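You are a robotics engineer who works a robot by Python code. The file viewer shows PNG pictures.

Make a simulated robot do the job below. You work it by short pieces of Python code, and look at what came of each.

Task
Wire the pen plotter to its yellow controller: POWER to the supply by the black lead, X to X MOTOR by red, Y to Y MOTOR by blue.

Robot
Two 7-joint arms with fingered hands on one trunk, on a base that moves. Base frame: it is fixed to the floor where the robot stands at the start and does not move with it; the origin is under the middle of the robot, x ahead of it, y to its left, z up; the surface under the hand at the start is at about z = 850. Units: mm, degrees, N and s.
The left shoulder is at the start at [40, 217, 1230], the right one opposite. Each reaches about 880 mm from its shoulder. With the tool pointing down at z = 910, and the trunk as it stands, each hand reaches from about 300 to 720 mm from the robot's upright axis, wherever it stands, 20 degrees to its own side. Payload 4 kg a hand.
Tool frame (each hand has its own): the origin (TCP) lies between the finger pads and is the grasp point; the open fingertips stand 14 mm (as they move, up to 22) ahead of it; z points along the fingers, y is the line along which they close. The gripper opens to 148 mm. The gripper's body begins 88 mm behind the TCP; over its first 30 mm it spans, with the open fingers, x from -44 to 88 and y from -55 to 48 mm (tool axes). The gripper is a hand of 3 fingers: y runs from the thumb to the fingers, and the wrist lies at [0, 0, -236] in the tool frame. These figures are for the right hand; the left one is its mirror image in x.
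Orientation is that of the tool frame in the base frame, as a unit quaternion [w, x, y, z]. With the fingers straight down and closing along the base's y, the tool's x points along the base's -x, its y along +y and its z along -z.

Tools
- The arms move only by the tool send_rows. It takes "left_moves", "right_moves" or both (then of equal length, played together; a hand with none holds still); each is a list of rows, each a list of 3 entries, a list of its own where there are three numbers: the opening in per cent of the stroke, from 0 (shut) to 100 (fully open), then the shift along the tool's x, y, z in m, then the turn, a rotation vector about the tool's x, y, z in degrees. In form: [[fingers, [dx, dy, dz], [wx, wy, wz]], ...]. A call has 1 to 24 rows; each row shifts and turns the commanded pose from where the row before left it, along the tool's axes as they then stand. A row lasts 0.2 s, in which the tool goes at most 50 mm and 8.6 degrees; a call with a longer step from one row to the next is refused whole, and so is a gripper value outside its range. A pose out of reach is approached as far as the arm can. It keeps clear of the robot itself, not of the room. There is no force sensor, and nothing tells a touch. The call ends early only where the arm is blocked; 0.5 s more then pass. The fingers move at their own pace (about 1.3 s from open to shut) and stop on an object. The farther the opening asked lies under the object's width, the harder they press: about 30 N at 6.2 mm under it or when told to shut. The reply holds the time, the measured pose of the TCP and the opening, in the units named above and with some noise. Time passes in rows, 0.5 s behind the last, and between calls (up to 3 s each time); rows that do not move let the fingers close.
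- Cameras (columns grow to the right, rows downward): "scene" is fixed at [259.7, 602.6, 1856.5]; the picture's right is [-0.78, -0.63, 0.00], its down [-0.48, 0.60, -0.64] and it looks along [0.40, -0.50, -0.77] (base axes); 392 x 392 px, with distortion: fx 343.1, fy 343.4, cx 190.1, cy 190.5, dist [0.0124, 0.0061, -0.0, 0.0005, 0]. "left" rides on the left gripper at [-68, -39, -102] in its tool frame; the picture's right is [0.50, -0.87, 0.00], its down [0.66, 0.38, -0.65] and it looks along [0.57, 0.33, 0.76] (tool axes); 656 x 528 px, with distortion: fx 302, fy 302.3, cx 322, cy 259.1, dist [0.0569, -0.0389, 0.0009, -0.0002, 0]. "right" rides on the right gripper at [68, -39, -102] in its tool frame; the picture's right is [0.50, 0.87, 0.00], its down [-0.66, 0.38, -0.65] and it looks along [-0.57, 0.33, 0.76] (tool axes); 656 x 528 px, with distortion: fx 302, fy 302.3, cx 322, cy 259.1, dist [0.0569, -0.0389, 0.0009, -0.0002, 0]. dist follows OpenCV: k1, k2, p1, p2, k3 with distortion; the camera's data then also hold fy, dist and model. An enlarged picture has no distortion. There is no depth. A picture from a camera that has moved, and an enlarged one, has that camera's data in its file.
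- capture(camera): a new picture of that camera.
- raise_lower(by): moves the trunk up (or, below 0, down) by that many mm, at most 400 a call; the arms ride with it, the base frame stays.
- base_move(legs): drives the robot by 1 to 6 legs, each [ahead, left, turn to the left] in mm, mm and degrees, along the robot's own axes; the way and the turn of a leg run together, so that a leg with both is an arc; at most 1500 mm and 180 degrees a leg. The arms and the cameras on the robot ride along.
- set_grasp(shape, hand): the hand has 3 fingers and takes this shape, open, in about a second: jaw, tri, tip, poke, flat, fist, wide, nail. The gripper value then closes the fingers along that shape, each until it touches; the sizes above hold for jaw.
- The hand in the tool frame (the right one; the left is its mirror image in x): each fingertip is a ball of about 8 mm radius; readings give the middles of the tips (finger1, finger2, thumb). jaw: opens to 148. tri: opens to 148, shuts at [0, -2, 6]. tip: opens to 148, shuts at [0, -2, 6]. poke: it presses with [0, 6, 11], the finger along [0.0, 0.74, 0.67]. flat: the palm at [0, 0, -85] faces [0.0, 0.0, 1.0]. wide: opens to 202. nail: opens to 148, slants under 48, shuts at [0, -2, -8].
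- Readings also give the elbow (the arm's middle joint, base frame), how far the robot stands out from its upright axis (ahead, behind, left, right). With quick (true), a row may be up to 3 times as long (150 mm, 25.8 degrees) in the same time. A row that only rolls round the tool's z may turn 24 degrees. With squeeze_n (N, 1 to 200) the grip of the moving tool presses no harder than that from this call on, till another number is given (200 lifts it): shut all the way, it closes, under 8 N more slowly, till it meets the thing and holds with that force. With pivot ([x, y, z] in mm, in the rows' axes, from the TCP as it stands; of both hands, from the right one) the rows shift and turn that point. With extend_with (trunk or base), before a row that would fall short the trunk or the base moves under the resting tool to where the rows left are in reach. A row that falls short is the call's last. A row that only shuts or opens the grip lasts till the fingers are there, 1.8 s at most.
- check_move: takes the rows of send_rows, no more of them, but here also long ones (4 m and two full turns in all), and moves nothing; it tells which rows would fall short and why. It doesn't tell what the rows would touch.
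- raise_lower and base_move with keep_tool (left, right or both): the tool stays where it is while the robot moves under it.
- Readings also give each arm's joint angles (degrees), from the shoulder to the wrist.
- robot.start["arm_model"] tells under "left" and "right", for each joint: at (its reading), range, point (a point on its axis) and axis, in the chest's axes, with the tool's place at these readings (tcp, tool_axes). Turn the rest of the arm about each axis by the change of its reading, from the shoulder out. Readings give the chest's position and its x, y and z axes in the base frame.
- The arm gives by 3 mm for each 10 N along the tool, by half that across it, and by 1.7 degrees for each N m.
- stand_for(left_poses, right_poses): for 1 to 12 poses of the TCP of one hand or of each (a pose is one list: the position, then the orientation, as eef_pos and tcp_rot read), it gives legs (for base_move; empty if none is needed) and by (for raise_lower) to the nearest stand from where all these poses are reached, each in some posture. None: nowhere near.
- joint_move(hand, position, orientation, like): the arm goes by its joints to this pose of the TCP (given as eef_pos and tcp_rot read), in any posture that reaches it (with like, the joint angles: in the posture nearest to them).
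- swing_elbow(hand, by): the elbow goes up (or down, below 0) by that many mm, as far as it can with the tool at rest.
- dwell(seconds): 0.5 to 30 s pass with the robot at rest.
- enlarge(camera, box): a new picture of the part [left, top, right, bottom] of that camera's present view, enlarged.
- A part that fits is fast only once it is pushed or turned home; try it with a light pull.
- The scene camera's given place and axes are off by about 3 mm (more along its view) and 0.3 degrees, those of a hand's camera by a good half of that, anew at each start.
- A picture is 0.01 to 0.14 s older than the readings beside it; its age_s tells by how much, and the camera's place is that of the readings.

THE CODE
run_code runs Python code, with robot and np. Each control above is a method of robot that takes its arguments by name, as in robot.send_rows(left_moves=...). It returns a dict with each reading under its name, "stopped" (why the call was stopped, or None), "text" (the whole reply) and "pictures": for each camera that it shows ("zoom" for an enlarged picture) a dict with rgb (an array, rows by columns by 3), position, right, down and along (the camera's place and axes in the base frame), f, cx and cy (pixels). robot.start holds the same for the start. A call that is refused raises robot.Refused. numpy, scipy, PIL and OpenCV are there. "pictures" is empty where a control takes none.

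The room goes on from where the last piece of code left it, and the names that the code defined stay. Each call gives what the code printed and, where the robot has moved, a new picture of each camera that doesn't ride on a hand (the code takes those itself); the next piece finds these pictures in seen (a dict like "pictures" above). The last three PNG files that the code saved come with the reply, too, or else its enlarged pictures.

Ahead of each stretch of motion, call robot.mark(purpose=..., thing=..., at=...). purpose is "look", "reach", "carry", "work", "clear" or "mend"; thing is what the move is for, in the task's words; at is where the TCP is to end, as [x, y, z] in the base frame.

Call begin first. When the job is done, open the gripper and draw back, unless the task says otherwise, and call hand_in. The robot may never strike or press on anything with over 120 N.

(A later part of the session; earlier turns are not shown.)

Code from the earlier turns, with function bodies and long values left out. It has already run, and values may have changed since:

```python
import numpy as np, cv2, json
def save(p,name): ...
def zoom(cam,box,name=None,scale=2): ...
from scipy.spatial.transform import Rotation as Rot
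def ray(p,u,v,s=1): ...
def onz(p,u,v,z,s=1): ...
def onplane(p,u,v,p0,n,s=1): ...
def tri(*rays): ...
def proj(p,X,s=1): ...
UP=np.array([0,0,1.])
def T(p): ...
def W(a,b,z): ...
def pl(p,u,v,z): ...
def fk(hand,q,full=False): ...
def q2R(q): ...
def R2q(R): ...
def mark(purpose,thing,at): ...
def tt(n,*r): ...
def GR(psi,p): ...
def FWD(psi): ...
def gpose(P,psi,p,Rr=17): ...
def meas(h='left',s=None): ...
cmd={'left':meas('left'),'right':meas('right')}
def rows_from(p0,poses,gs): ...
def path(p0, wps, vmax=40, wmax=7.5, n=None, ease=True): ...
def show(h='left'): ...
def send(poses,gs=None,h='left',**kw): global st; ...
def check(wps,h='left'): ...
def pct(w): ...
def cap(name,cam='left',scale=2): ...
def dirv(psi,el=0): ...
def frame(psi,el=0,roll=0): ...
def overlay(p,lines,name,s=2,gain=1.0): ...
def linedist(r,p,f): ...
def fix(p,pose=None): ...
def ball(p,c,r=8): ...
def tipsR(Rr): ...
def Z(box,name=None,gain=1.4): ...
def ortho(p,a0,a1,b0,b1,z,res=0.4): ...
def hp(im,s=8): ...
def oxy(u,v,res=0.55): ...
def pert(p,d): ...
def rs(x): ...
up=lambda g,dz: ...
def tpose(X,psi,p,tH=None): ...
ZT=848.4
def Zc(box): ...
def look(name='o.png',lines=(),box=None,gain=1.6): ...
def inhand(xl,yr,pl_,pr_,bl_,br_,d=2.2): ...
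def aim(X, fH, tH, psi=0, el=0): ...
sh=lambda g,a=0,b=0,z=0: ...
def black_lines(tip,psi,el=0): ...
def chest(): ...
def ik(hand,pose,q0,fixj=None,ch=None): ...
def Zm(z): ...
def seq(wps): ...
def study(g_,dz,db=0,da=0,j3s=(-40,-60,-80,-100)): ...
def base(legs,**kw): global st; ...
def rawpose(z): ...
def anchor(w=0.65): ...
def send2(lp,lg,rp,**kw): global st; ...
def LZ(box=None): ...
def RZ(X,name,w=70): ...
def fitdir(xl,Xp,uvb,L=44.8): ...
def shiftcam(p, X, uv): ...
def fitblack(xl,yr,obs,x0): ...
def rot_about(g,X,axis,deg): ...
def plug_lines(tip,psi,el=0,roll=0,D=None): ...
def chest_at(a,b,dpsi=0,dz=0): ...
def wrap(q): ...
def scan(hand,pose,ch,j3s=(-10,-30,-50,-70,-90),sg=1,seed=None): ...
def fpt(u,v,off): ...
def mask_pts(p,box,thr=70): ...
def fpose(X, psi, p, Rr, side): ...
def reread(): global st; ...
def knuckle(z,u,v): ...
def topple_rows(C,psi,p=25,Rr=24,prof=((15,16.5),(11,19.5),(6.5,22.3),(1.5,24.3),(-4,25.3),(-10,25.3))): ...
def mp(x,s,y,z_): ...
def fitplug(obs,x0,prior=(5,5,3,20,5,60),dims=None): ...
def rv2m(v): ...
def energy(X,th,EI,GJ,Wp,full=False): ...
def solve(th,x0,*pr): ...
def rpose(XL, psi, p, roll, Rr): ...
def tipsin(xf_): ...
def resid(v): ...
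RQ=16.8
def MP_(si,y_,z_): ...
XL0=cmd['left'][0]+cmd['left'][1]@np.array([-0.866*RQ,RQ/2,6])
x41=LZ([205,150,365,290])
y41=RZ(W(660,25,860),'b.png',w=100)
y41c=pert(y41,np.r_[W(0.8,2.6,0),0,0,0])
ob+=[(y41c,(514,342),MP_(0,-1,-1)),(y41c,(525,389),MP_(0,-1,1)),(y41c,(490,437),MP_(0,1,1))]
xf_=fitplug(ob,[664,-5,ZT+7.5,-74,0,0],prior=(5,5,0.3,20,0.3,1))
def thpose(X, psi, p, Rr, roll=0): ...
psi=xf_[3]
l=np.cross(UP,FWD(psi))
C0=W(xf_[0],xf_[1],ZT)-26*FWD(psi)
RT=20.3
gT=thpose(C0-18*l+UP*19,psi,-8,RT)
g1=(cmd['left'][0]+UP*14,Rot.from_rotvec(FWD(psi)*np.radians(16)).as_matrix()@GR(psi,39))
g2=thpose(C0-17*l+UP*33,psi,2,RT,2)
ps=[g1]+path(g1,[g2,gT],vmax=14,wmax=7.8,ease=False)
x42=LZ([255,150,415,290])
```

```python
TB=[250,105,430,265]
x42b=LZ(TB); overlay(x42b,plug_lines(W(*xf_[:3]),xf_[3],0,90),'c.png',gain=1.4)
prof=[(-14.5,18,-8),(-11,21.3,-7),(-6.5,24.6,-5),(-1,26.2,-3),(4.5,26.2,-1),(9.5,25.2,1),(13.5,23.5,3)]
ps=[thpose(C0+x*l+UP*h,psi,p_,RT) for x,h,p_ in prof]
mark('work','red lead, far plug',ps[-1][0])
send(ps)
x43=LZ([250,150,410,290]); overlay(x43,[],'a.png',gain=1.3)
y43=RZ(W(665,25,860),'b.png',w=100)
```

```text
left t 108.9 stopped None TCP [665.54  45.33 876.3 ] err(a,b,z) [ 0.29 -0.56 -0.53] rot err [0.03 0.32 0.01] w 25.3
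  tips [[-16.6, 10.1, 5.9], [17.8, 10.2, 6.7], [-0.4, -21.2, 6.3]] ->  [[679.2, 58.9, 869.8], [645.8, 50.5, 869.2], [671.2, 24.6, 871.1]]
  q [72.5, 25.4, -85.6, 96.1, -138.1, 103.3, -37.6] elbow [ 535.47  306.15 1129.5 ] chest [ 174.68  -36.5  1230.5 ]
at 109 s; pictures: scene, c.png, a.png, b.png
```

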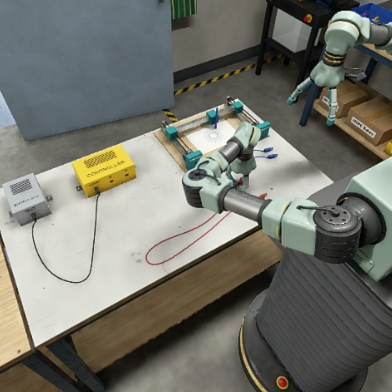

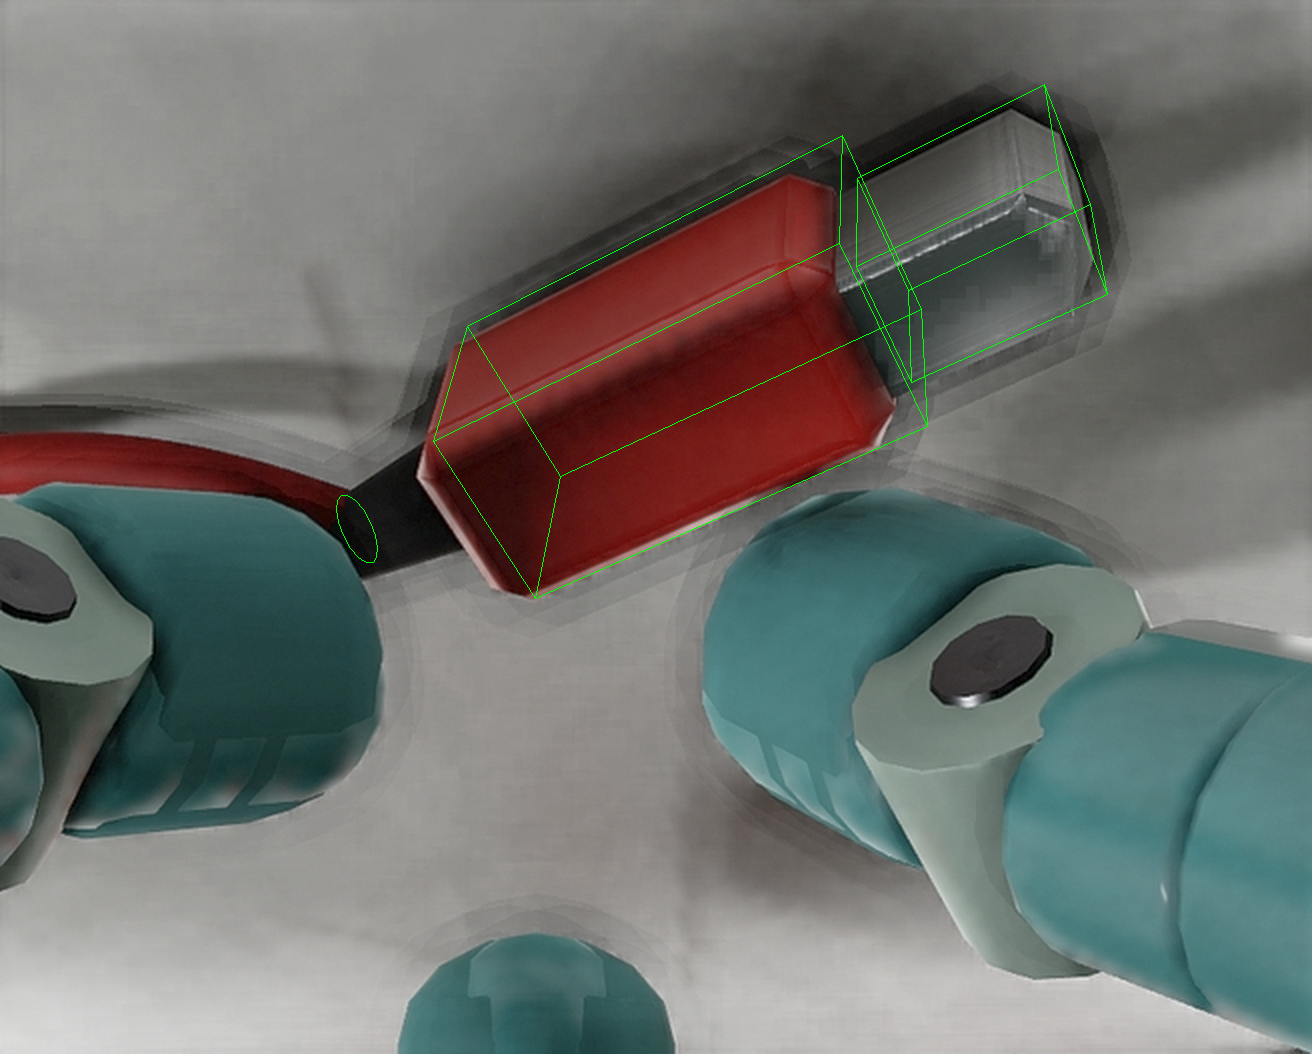

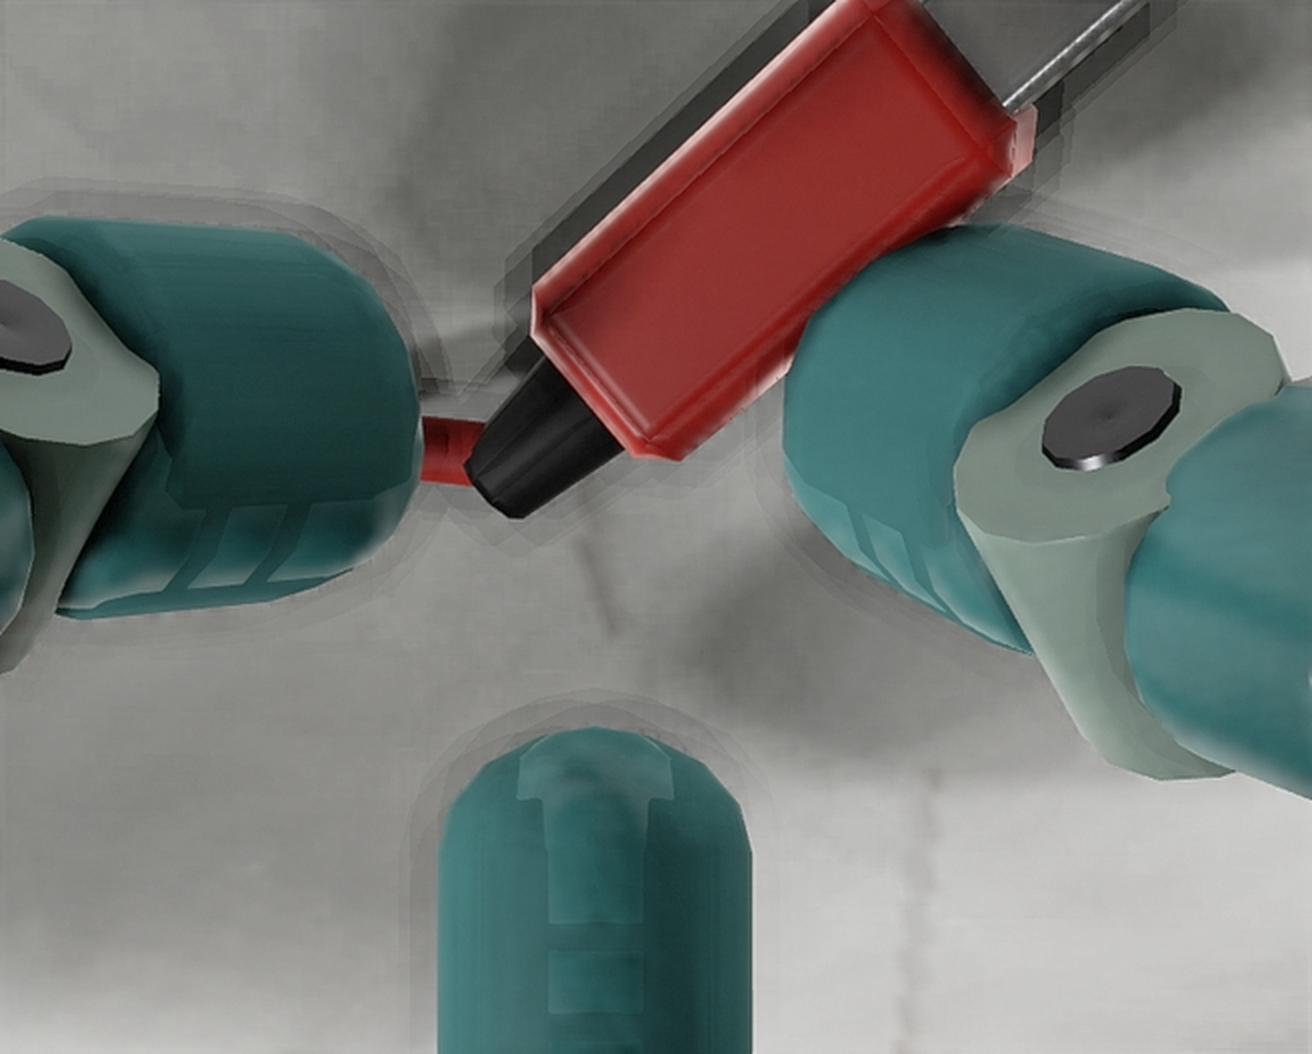

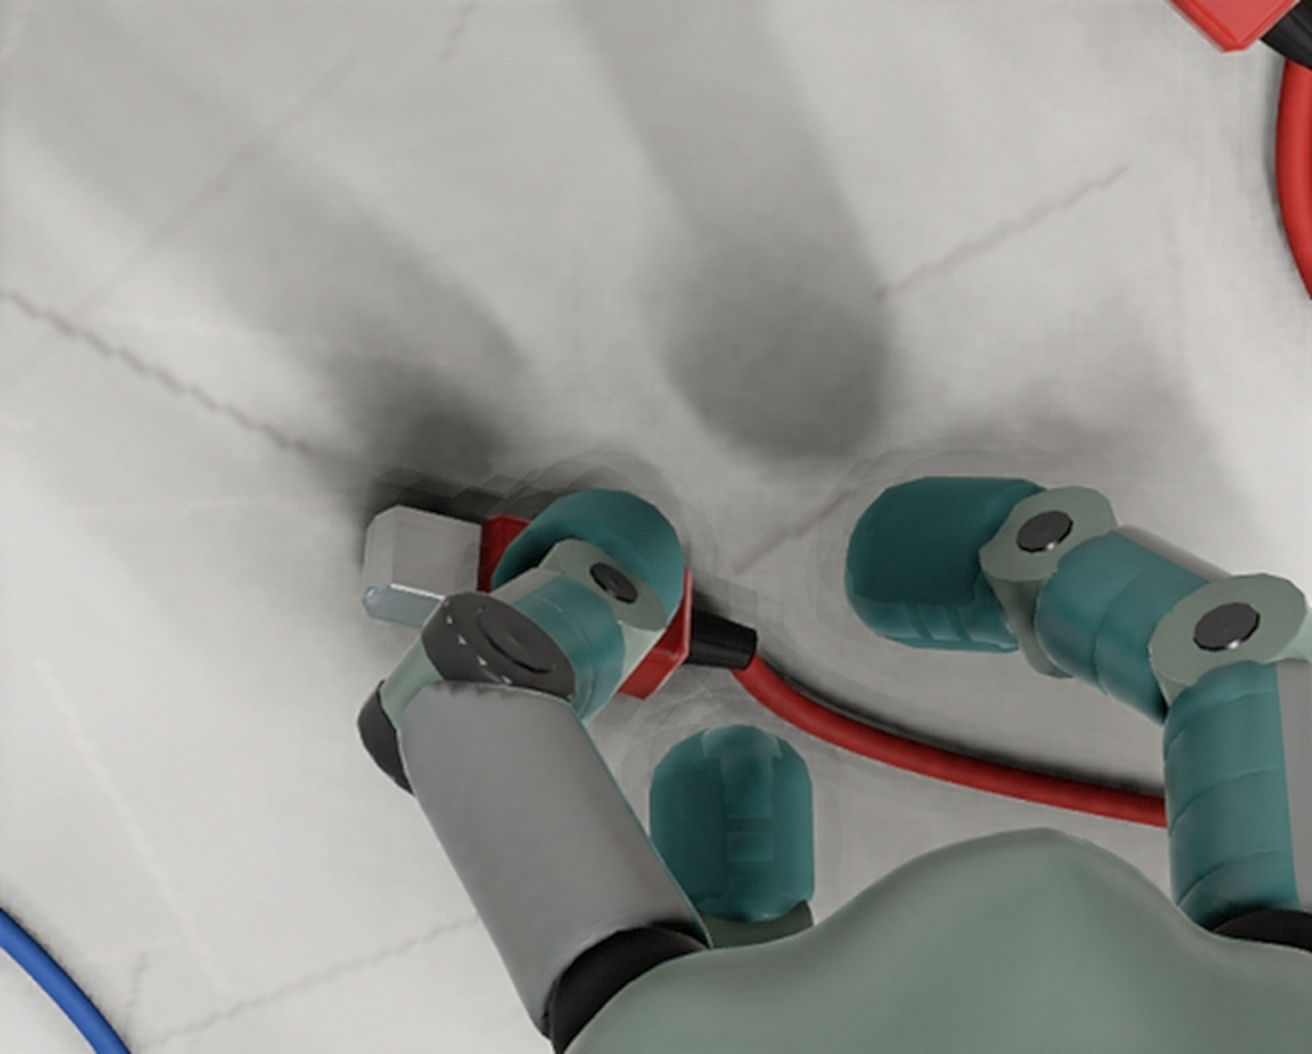

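```python
TB=[255,105,435,265]
x43=LZ(TB); overlay(x43,[],'a.png',gain=1.4)
```

```text
at 109 s; pictures: a.png
```

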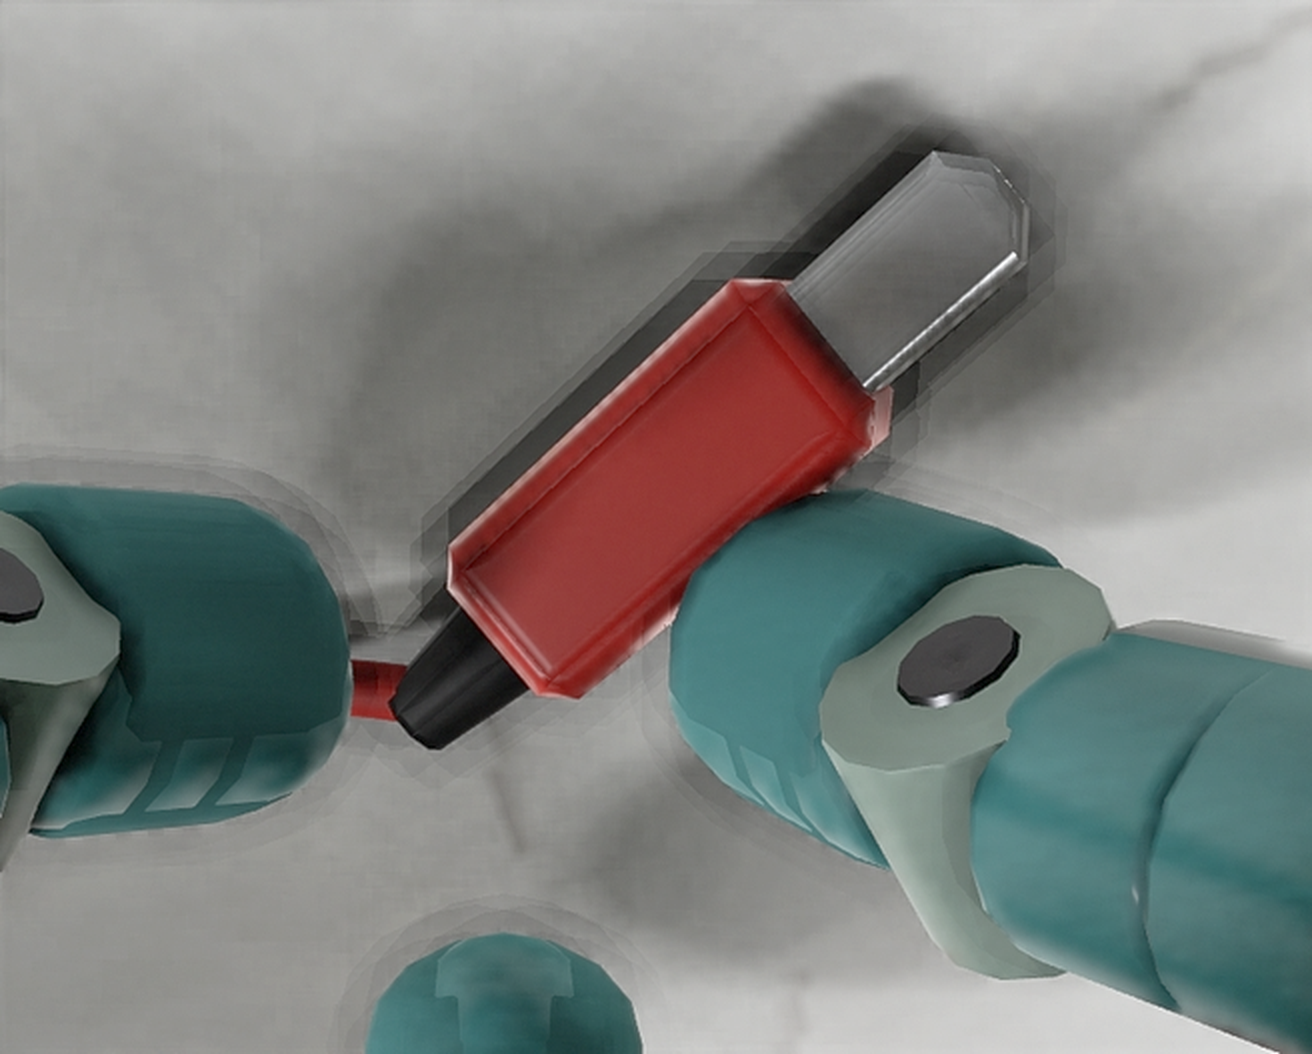

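```python
y43c=pert(y43,np.r_[W(0.8,2.6,0),0,0,0])
ob=[(x43,(935,152),MP_(0,1,1)),(x43,(1022,260),MP_(0,-1,1)),(x43,(790,287),MP_(1,1,1)),(x43,(871,391),MP_(1,-1,1)),(x43,(412,726),MP_(2,0,0)),
    (y43c,(400,506),MP_(0,-1,-1)),(y43c,(387,586),MP_(0,-1,1)),(y43c,(481,521),MP_(1,-1,-1)),(y43c,(752,649),MP_(2,0,0))]
xf_=fitplug(ob,[690,5,ZT+8.5,-55,-3,-40],prior=(8,8,0.7,20,3,30))
tipsin(xf_)
```

```text
fit [693.4   5.3 857.4 -61.2  -1.2 -25.4] res px [ 1. -1. -1. -3. -1.  2.  1. -1.  4. -3.  2. -1.  8. -3.  4.  5.  0.  3.]
L plug frame: back 54.1 left 7.3 up 15.9 | level: x 13.4 h 21.4 (axis h 10.2)
R plug frame: back 62.8 left -22.5 up 0.9 | level: x -19.9 h 20.8 (axis h 10.3)
T plug frame: back 27.9 left -14.8 up 7.5 | level: x -10.1 h 22.7 (axis h 9.6)
at 109 s; pictures: none, as the robot has not moved
```

```python
def thumb_cmd(): return cmd['left'][0]+cmd['left'][1]@np.array([0,-RT,6.])
XT=thumb_cmd(); l=np.cross(UP,FWD(-62)); f_=FWD(-62)
prof=[(2.8,3.3,-0.5,-74,3),(5.8,5.6,-1,-72,4),(9,6.3,-1,-70,5),(13,5.3,-0.5,-69,6),(17,3.3,0,-68,7),(20.5,1,0,-68,8)]
ps=[thpose(XT+x*l+UP*h+f_*fo,ps_,p_,RT) for x,h,fo,ps_,p_ in prof]
send(ps)
x44=LZ(TB); overlay(x44,[],'a.png',gain=1.4)
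y44=RZ(W(685,25,860),'b.png',w=100)
```

```text
left t 110.9 stopped None TCP [680.63  53.82 876.6 ] err(a,b,z) [ 0.03 -1.16  0.58] rot err [-0.14 -0.06  0.01] w 25.4
  tips [[-16.6, 10.1, 5.9], [17.8, 10.2, 6.7], [-0.4, -21.2, 6.3]] ->  [[692.6, 68.5, 869.3], [660.7, 55.6, 868.5], [689.2, 33.7, 873.4]]
  q [69.5, 28.7, -81.0, 96.3, -138.4, 99.4, -32.3] elbow [ 524.53  329.82 1114.5 ] chest [ 174.53  -36.66 1230.6 ]
at 111 s; pictures: scene, a.png, b.png
```

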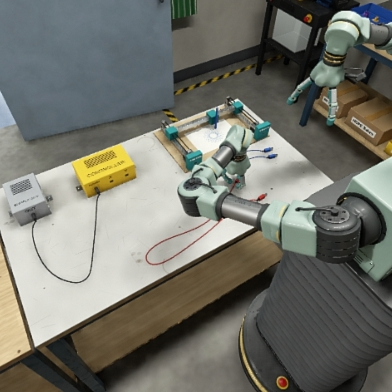

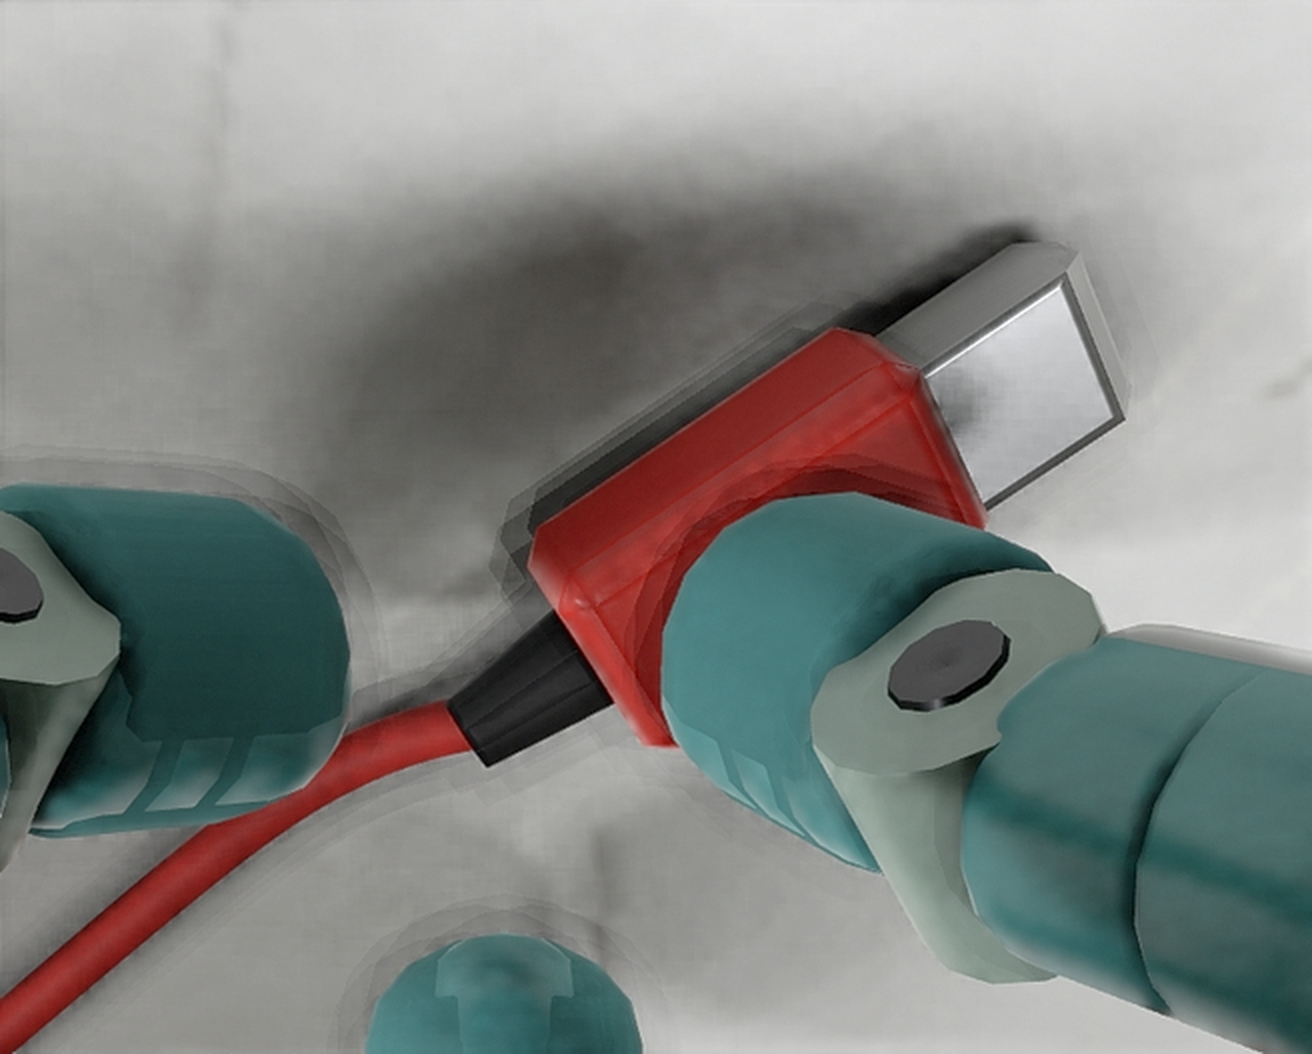

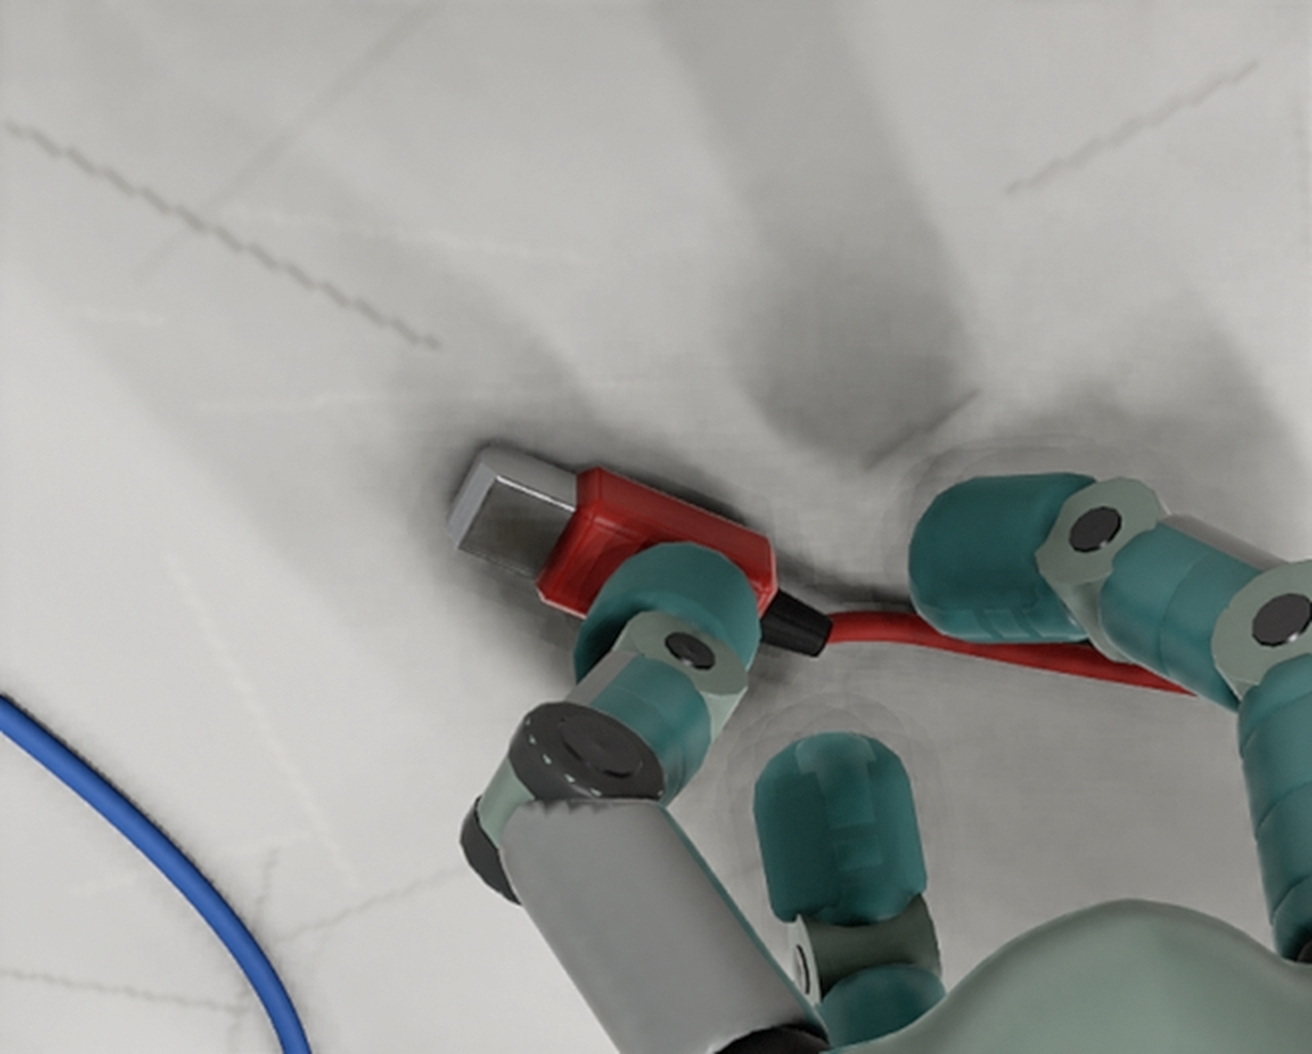

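```python
def FP(si,y_,z_): return ((2.2,13.1,51)[si],y_*5.9,z_*3.85)   # flat-frame metal corners (y left, z up)
y44c=pert(y44,np.r_[W(0.8,2.6,0),0,0,0])
ob=[(x44,(1066,277),FP(0,1,1)),(x44,(1124,419),FP(0,-1,1)),(x44,(1017,243),FP(0,1,-1)),(x44,(924,375),FP(1,1,1)),(x44,(988,511),FP(1,-1,1)),(x44,(466,734),FP(2,0,0)),
    (y44c,(498,477),FP(0,-1,1)),(y44c,(459,547),FP(0,1,1)),(y44c,(576,511),FP(1,-1,1)),(y44c,(536,580),FP(1,1,1)),(y44c,(826,638),FP(2,0,0))]
xf_=fitplug(ob,[699,6,ZT+5,-69,-6,0],prior=(8,8,1,20,5,30))
tipsin(xf_)
```

```text
fit [702.6   7.5 853.7 -67.2  -5.8   3.2] res px [  2.  -1.   2.   5.  -2.  -1.  -5.   0.  -4.   6.  -4.   5.  -6.  -3.  -6.   4.  -5.  -6.  -5.   2. -10.  -2.]
L plug frame: back 61.4 left 14.9 up 8.6 | level: x 14.4 h 20.9 (axis h 11.5)
R plug frame: back 61.8 left -19.5 up 9.7 | level: x -20.0 h 20.1 (axis h 11.6)
T plug frame: back 31.2 left -1.3 up 16.7 | level: x -2.2 h 25.0 (axis h 8.5)
at 111 s; pictures: none, as the robot has not moved
```

```python
psi=-67.2; l=np.cross(UP,FWD(psi)); f_=FWD(psi); XT=thumb_cmd()
prof=[(0.6,-0.1,3.5,10),(1.3,-0.5,8,13.5),(1.9,-1.1,13,17.5),(2.1,-1.7,17,21)]
ps=[thpose(XT+x*l+UP*h+f_*fo,psi,p_,RT) for x,h,fo,p_ in prof]
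mark('reach','red lead, far plug',ps[-1][0])
send(ps)
TB=[250,140,420,290]
x45=LZ(TB); overlay(x45,[],'a.png',gain=1.4)
y45=RZ(W(685,25,860),'b.png',w=100)
```

```text
left t 112.7 stopped None TCP [688.06  41.01 870.3 ] err(a,b,z) [-0.72  0.85  0.77] rot err [ 0.17  0.25 -0.22] w 25.3
  tips [[-16.6, 10.1, 5.9], [17.8, 10.2, 6.7], [-0.4, -21.2, 6.3]] ->  [[700.5, 54.2, 861.2], [668.8, 40.8, 860.5], [696.9, 20.8, 871.9]]
  q [61.5, 32.5, -73.2, 99.1, -137.1, 87.2, -30.6] elbow [ 498.47  354.27 1084.7 ] chest [ 174.    -35.26 1230.4 ]
at 113 s; pictures: scene, a.png, b.png
```

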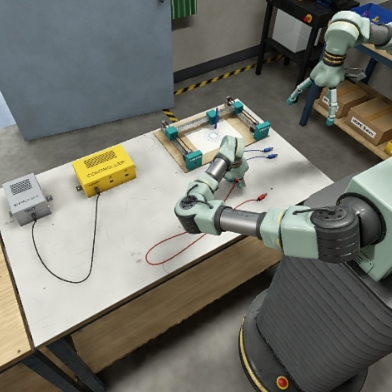

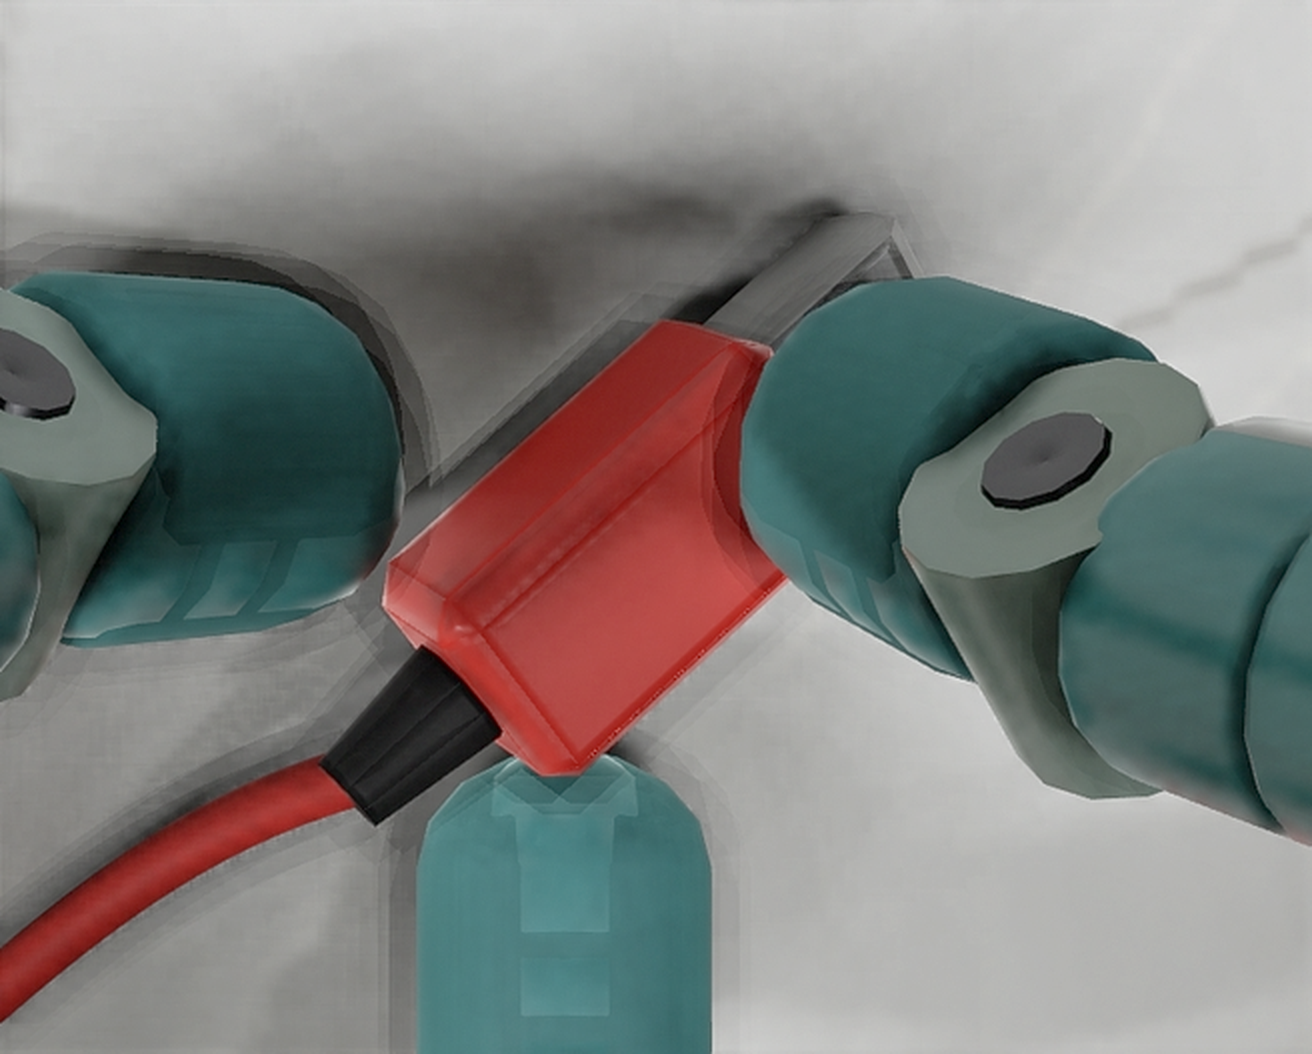

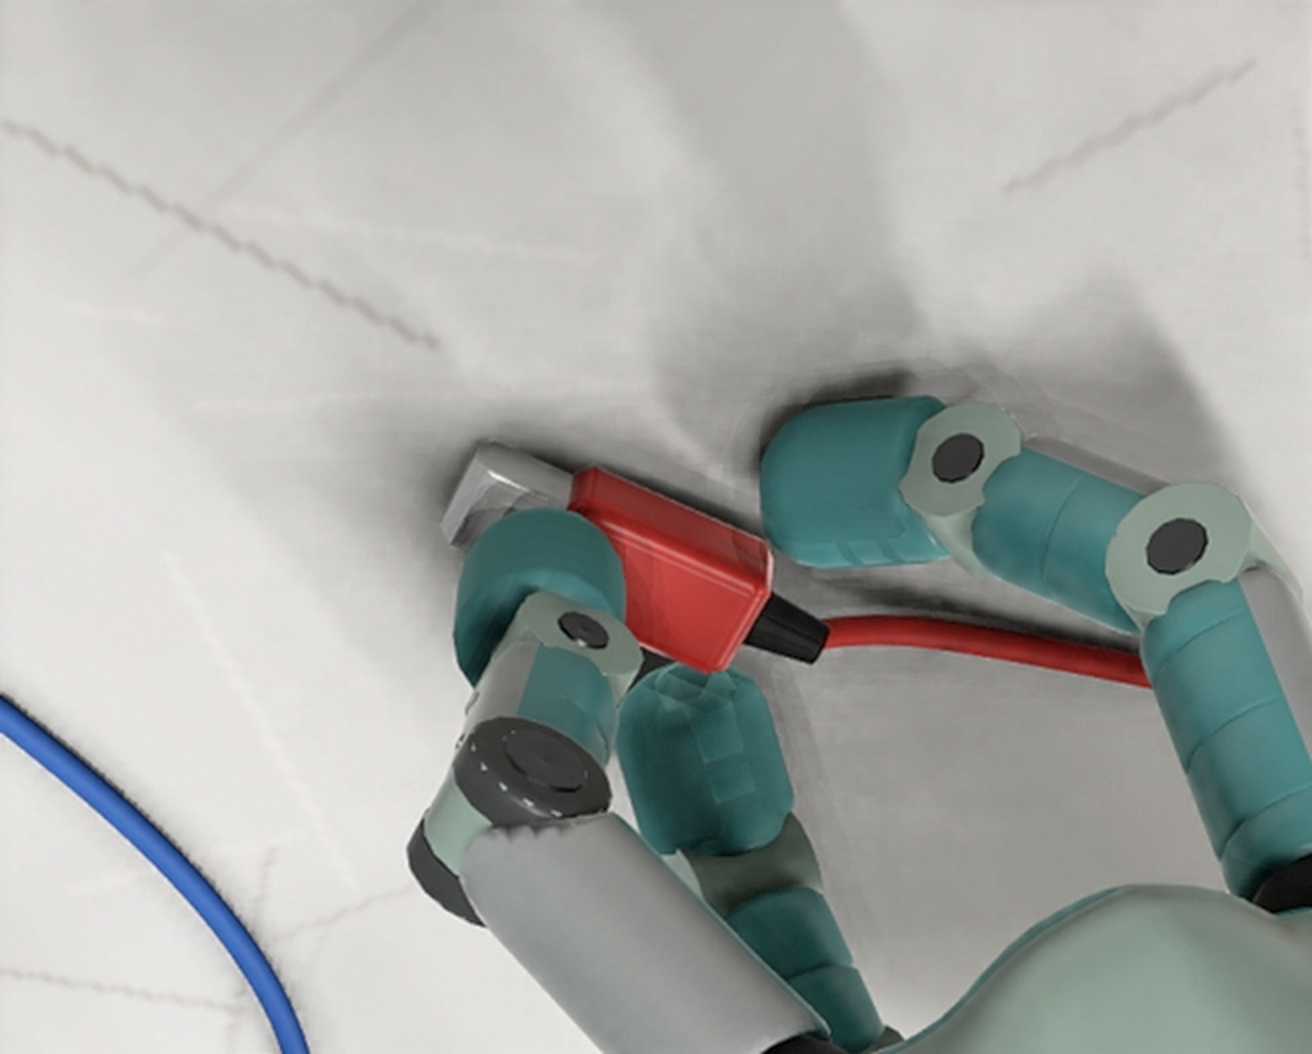

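```python
y45c=pert(y45,np.r_[W(0.8,2.6,0),0,0,0])
ob=[(x45,(888,247),FP(0,1,1)),(x45,(838,213),FP(0,1,-1)),(x45,(349,795),FP(2,0,0)),(x45,(483,630),(38,5.7,6.1)),(x45,(577,760),(38,-5.7,6.1)),
    (y45c,(494,477),FP(0,-1,1)),(y45c,(452,544),FP(0,1,1)),(y45c,(823,644),FP(2,0,0))]
xf_=fitplug(ob,[703,7.5,ZT+4.5,-68,-8,0],prior=(8,8,1,20,5,30))
tipsin(xf_)
overlay(x45,plug_lines(W(*xf_[:3]),xf_[3],xf_[4],xf_[5]),'a.png',gain=1.4)
```

```text
fit [702.4   7.8 853.7 -66.3  -8.7   0.4] res px [ 8. -6. -7.  9. -8.  2.  1.  1.  3. -4. -3. -3.  1.  6. -2. -5.]
L plug frame: back 43.8 left 17.0 up 0.8 | level: x 17.0 h 12.8 (axis h 11.9)
R plug frame: back 44.2 left -17.4 up 0.2 | level: x -17.4 h 12.1 (axis h 12.0)
T plug frame: back 16.7 left 0.3 up 15.9 | level: x 0.2 h 23.5 (axis h 7.8)
at 113 s; pictures: a.png
```

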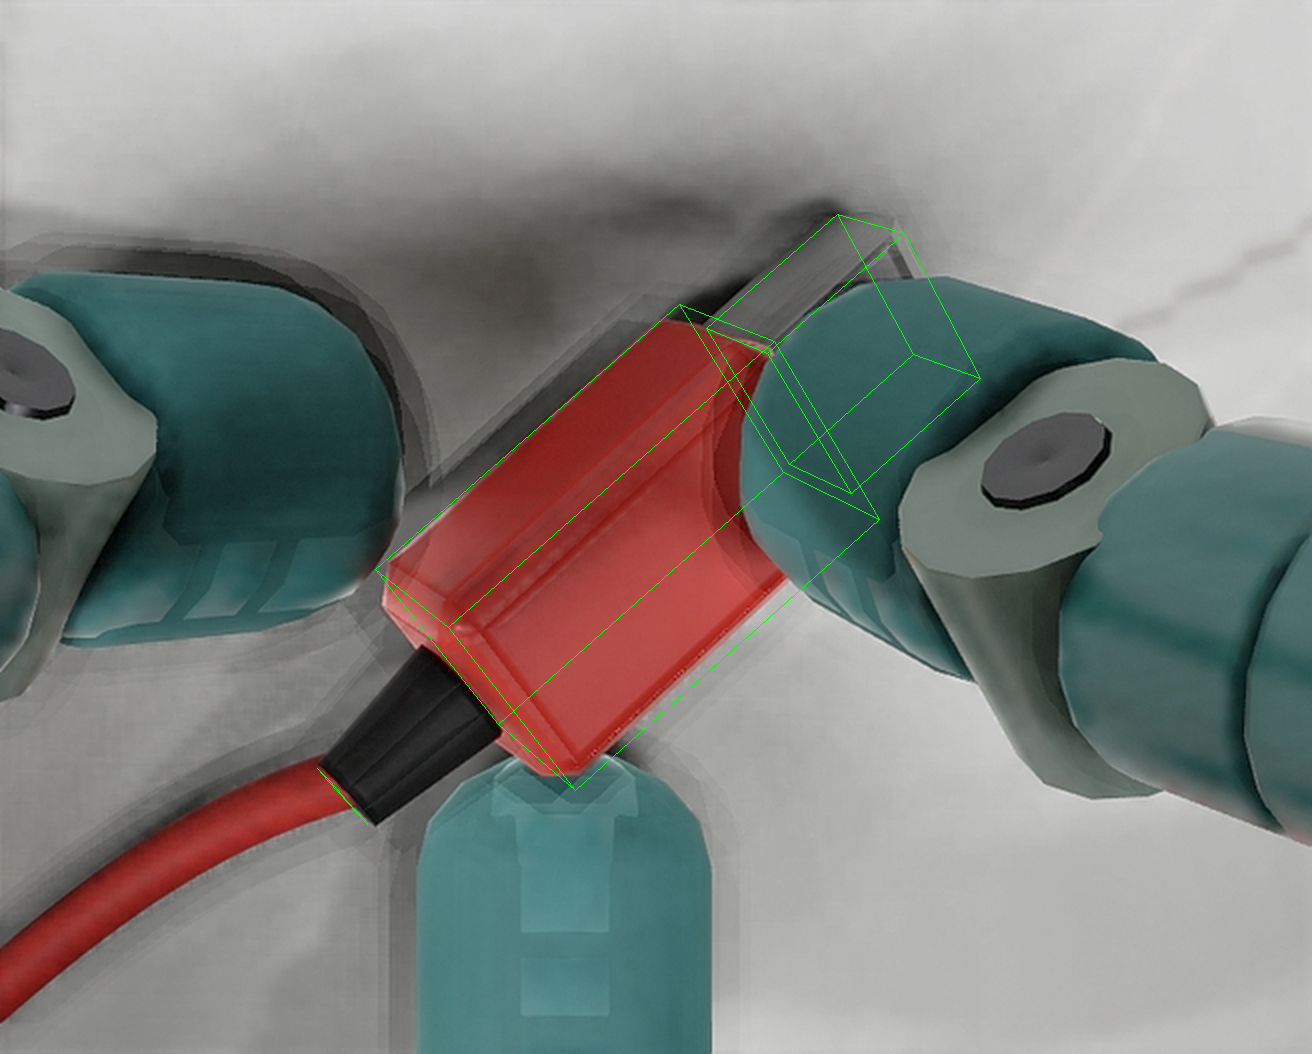

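```python
psi=-66.5; f_=FWD(psi); P0,R0_=cmd['left']
Rg=GR(psi,20)
Xp=P0+R0_@np.array([0,RT/2,6.])
ps=[gpose(Xp+f_*3.2+UP*-0.7,psi,20.5,RT),gpose(Xp+f_*6.3+UP*-1.4,psi,20,RT)]
send(ps+[ps[-1]],[pct(25),pct(25),pct(4)],squeeze_n=8)
x46=LZ(TB); overlay(x46,[],'a.png',gain=1.4)
y46=RZ(W(685,25,860),'b.png',w=100)
```

```text
left t 114.8 stopped None TCP [691.7   34.36 869.  ] err(a,b,z) [0.26 0.09 1.  ] rot err [-0.47  0.1  -0.24] w 17.7
  tips [[-13.1, 6.8, 4.9], [12.1, 6.9, 5.1], [-0.2, -13.2, 4.0]] ->  [[701.9, 43.8, 862.0], [678.7, 33.9, 861.9], [697.3, 21.8, 869.8]]
  q [62.0, 31.2, -73.7, 98.3, -137.7, 87.8, -29.7] elbow [ 505.34  340.4  1086.5 ] chest [ 173.89  -35.52 1230.5 ]
at 115 s; pictures: scene, a.png, b.png
```

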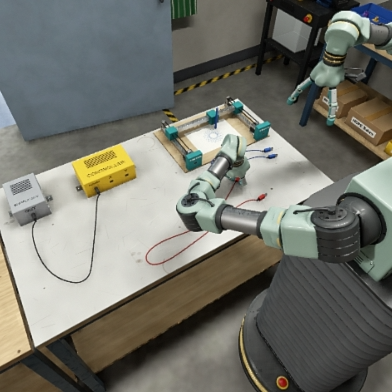

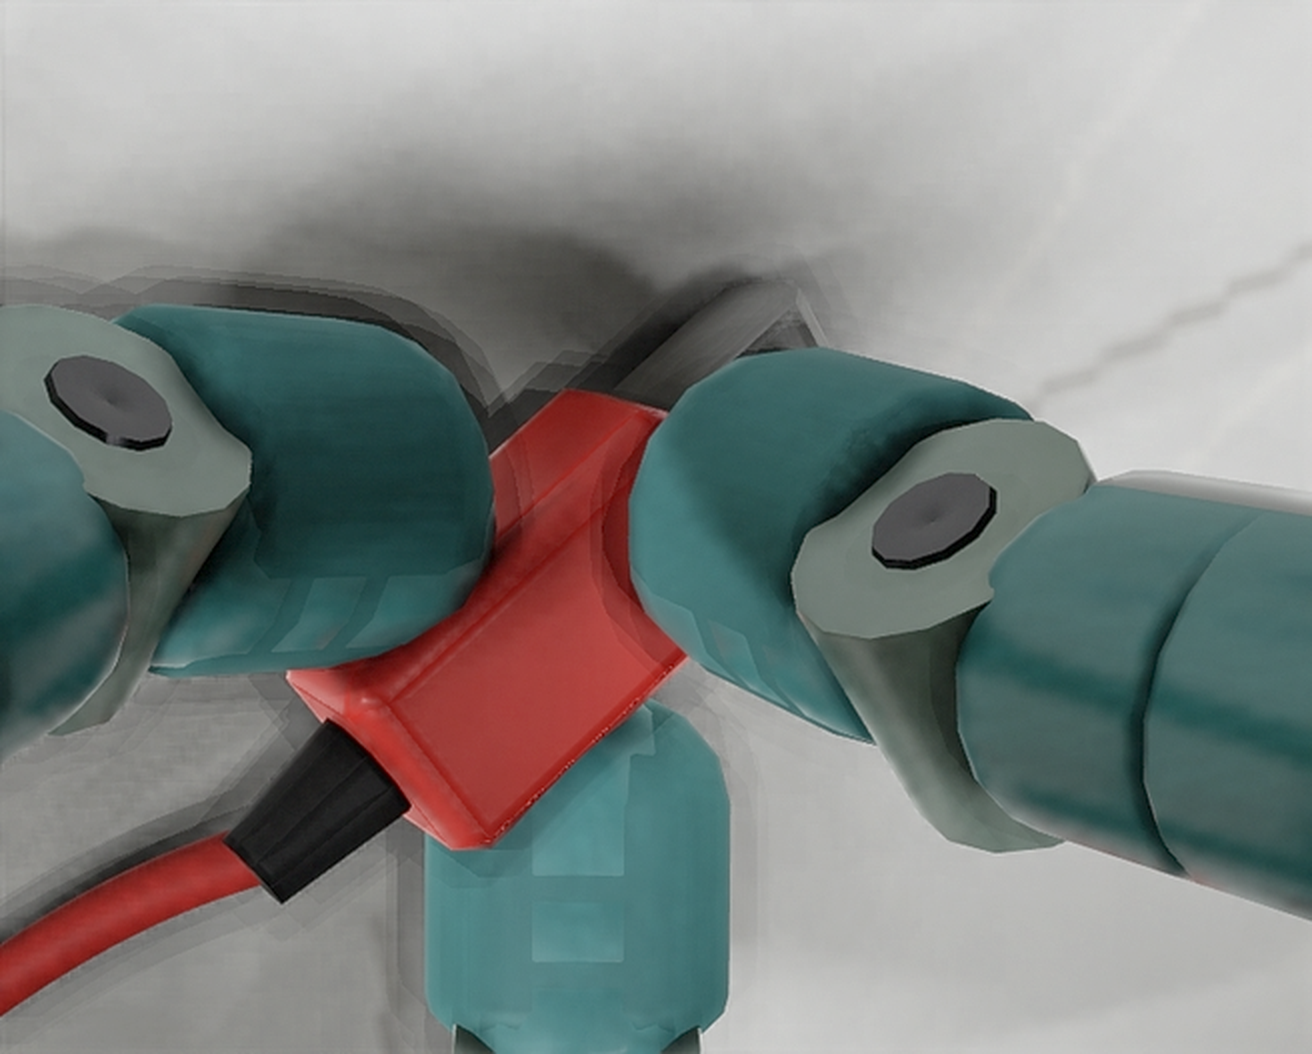

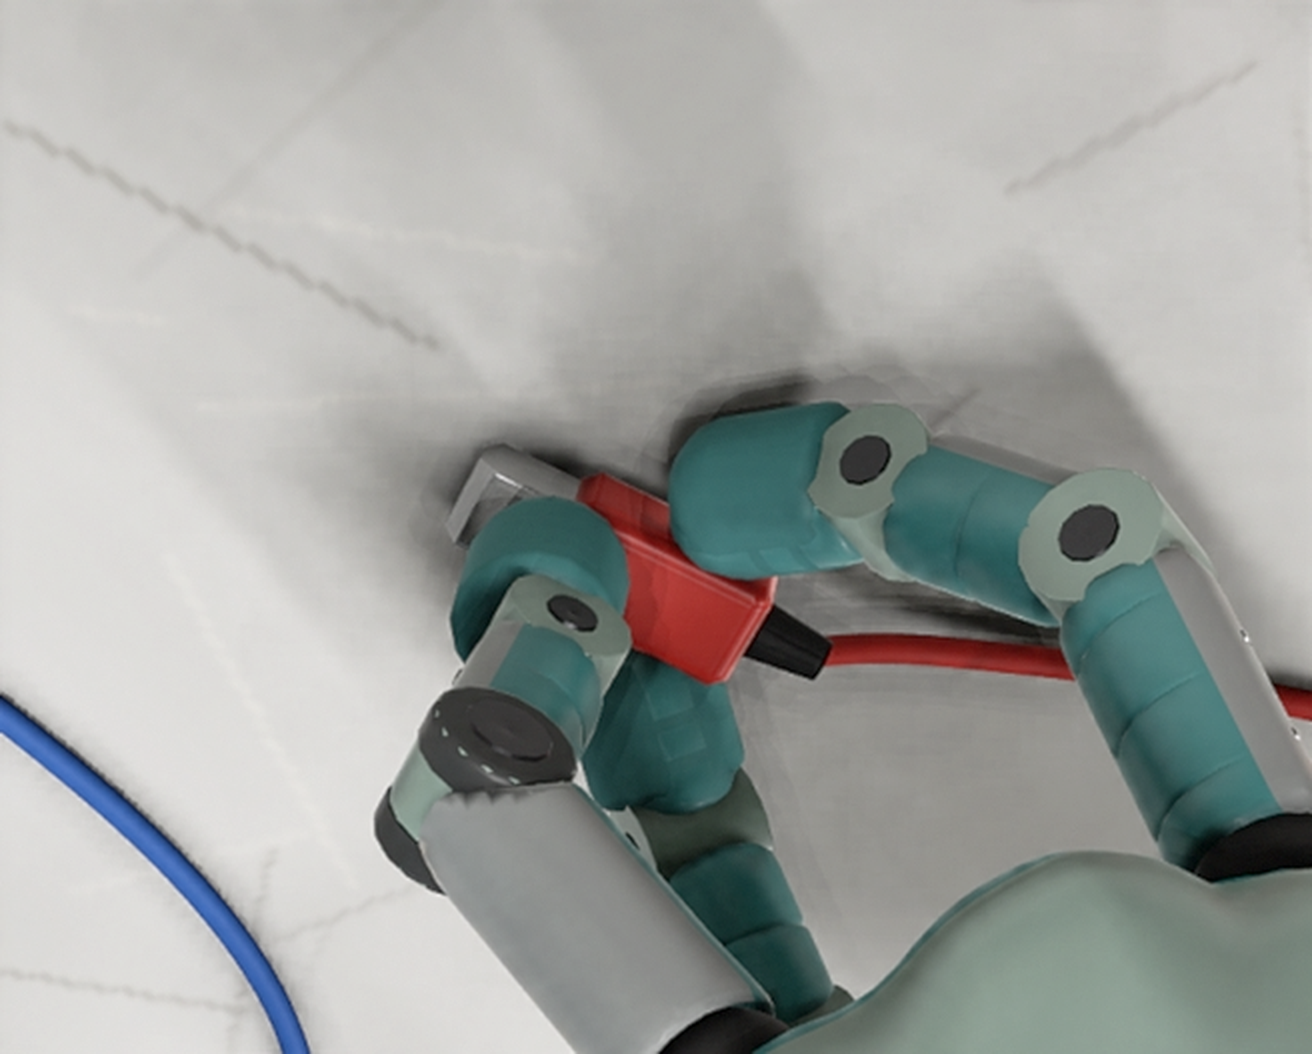

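```python
y46c=pert(y46,np.r_[W(0.8,2.6,0),0,0,0])
ob=[(x46,(798,310),FP(0,1,1)),(x46,(750,280),FP(0,1,-1)),(x46,(254,872),FP(2,0,0)),(x46,(392,703),(38,5.7,6.1)),(x46,(487,838),(38,-5.7,6.1)),
    (y46c,(499,476),FP(0,-1,1)),(y46c,(457,543),FP(0,1,1)),(y46c,(823,662),FP(2,0,0))]
xf_=fitplug(ob,[703,7.5,ZT+4.5,-68,-11,0],prior=(8,8,1.5,20,8,30))
tipsin(xf_)
overlay(x46,plug_lines(W(*xf_[:3]),xf_[3],xf_[4],xf_[5]),'a.png',gain=1.4)
```

```text
fit [702.7   8.5 853.  -66.9 -11.8   1.3] res px [  7.   3. -12.  12.  -5.  -0.   3.   1.   4. -10.  -7.   1.  -5.  10.  -4.  -5.]
L plug frame: back 34.0 left 13.1 up 1.8 | level: x 13.1 h 13.6 (axis h 11.5)
R plug frame: back 33.9 left -12.1 up 2.3 | level: x -12.1 h 13.5 (axis h 11.5)
T plug frame: back 17.5 left 0.6 up 13.6 | level: x 0.3 h 21.4 (axis h 8.2)
at 115 s; pictures: a.png
```

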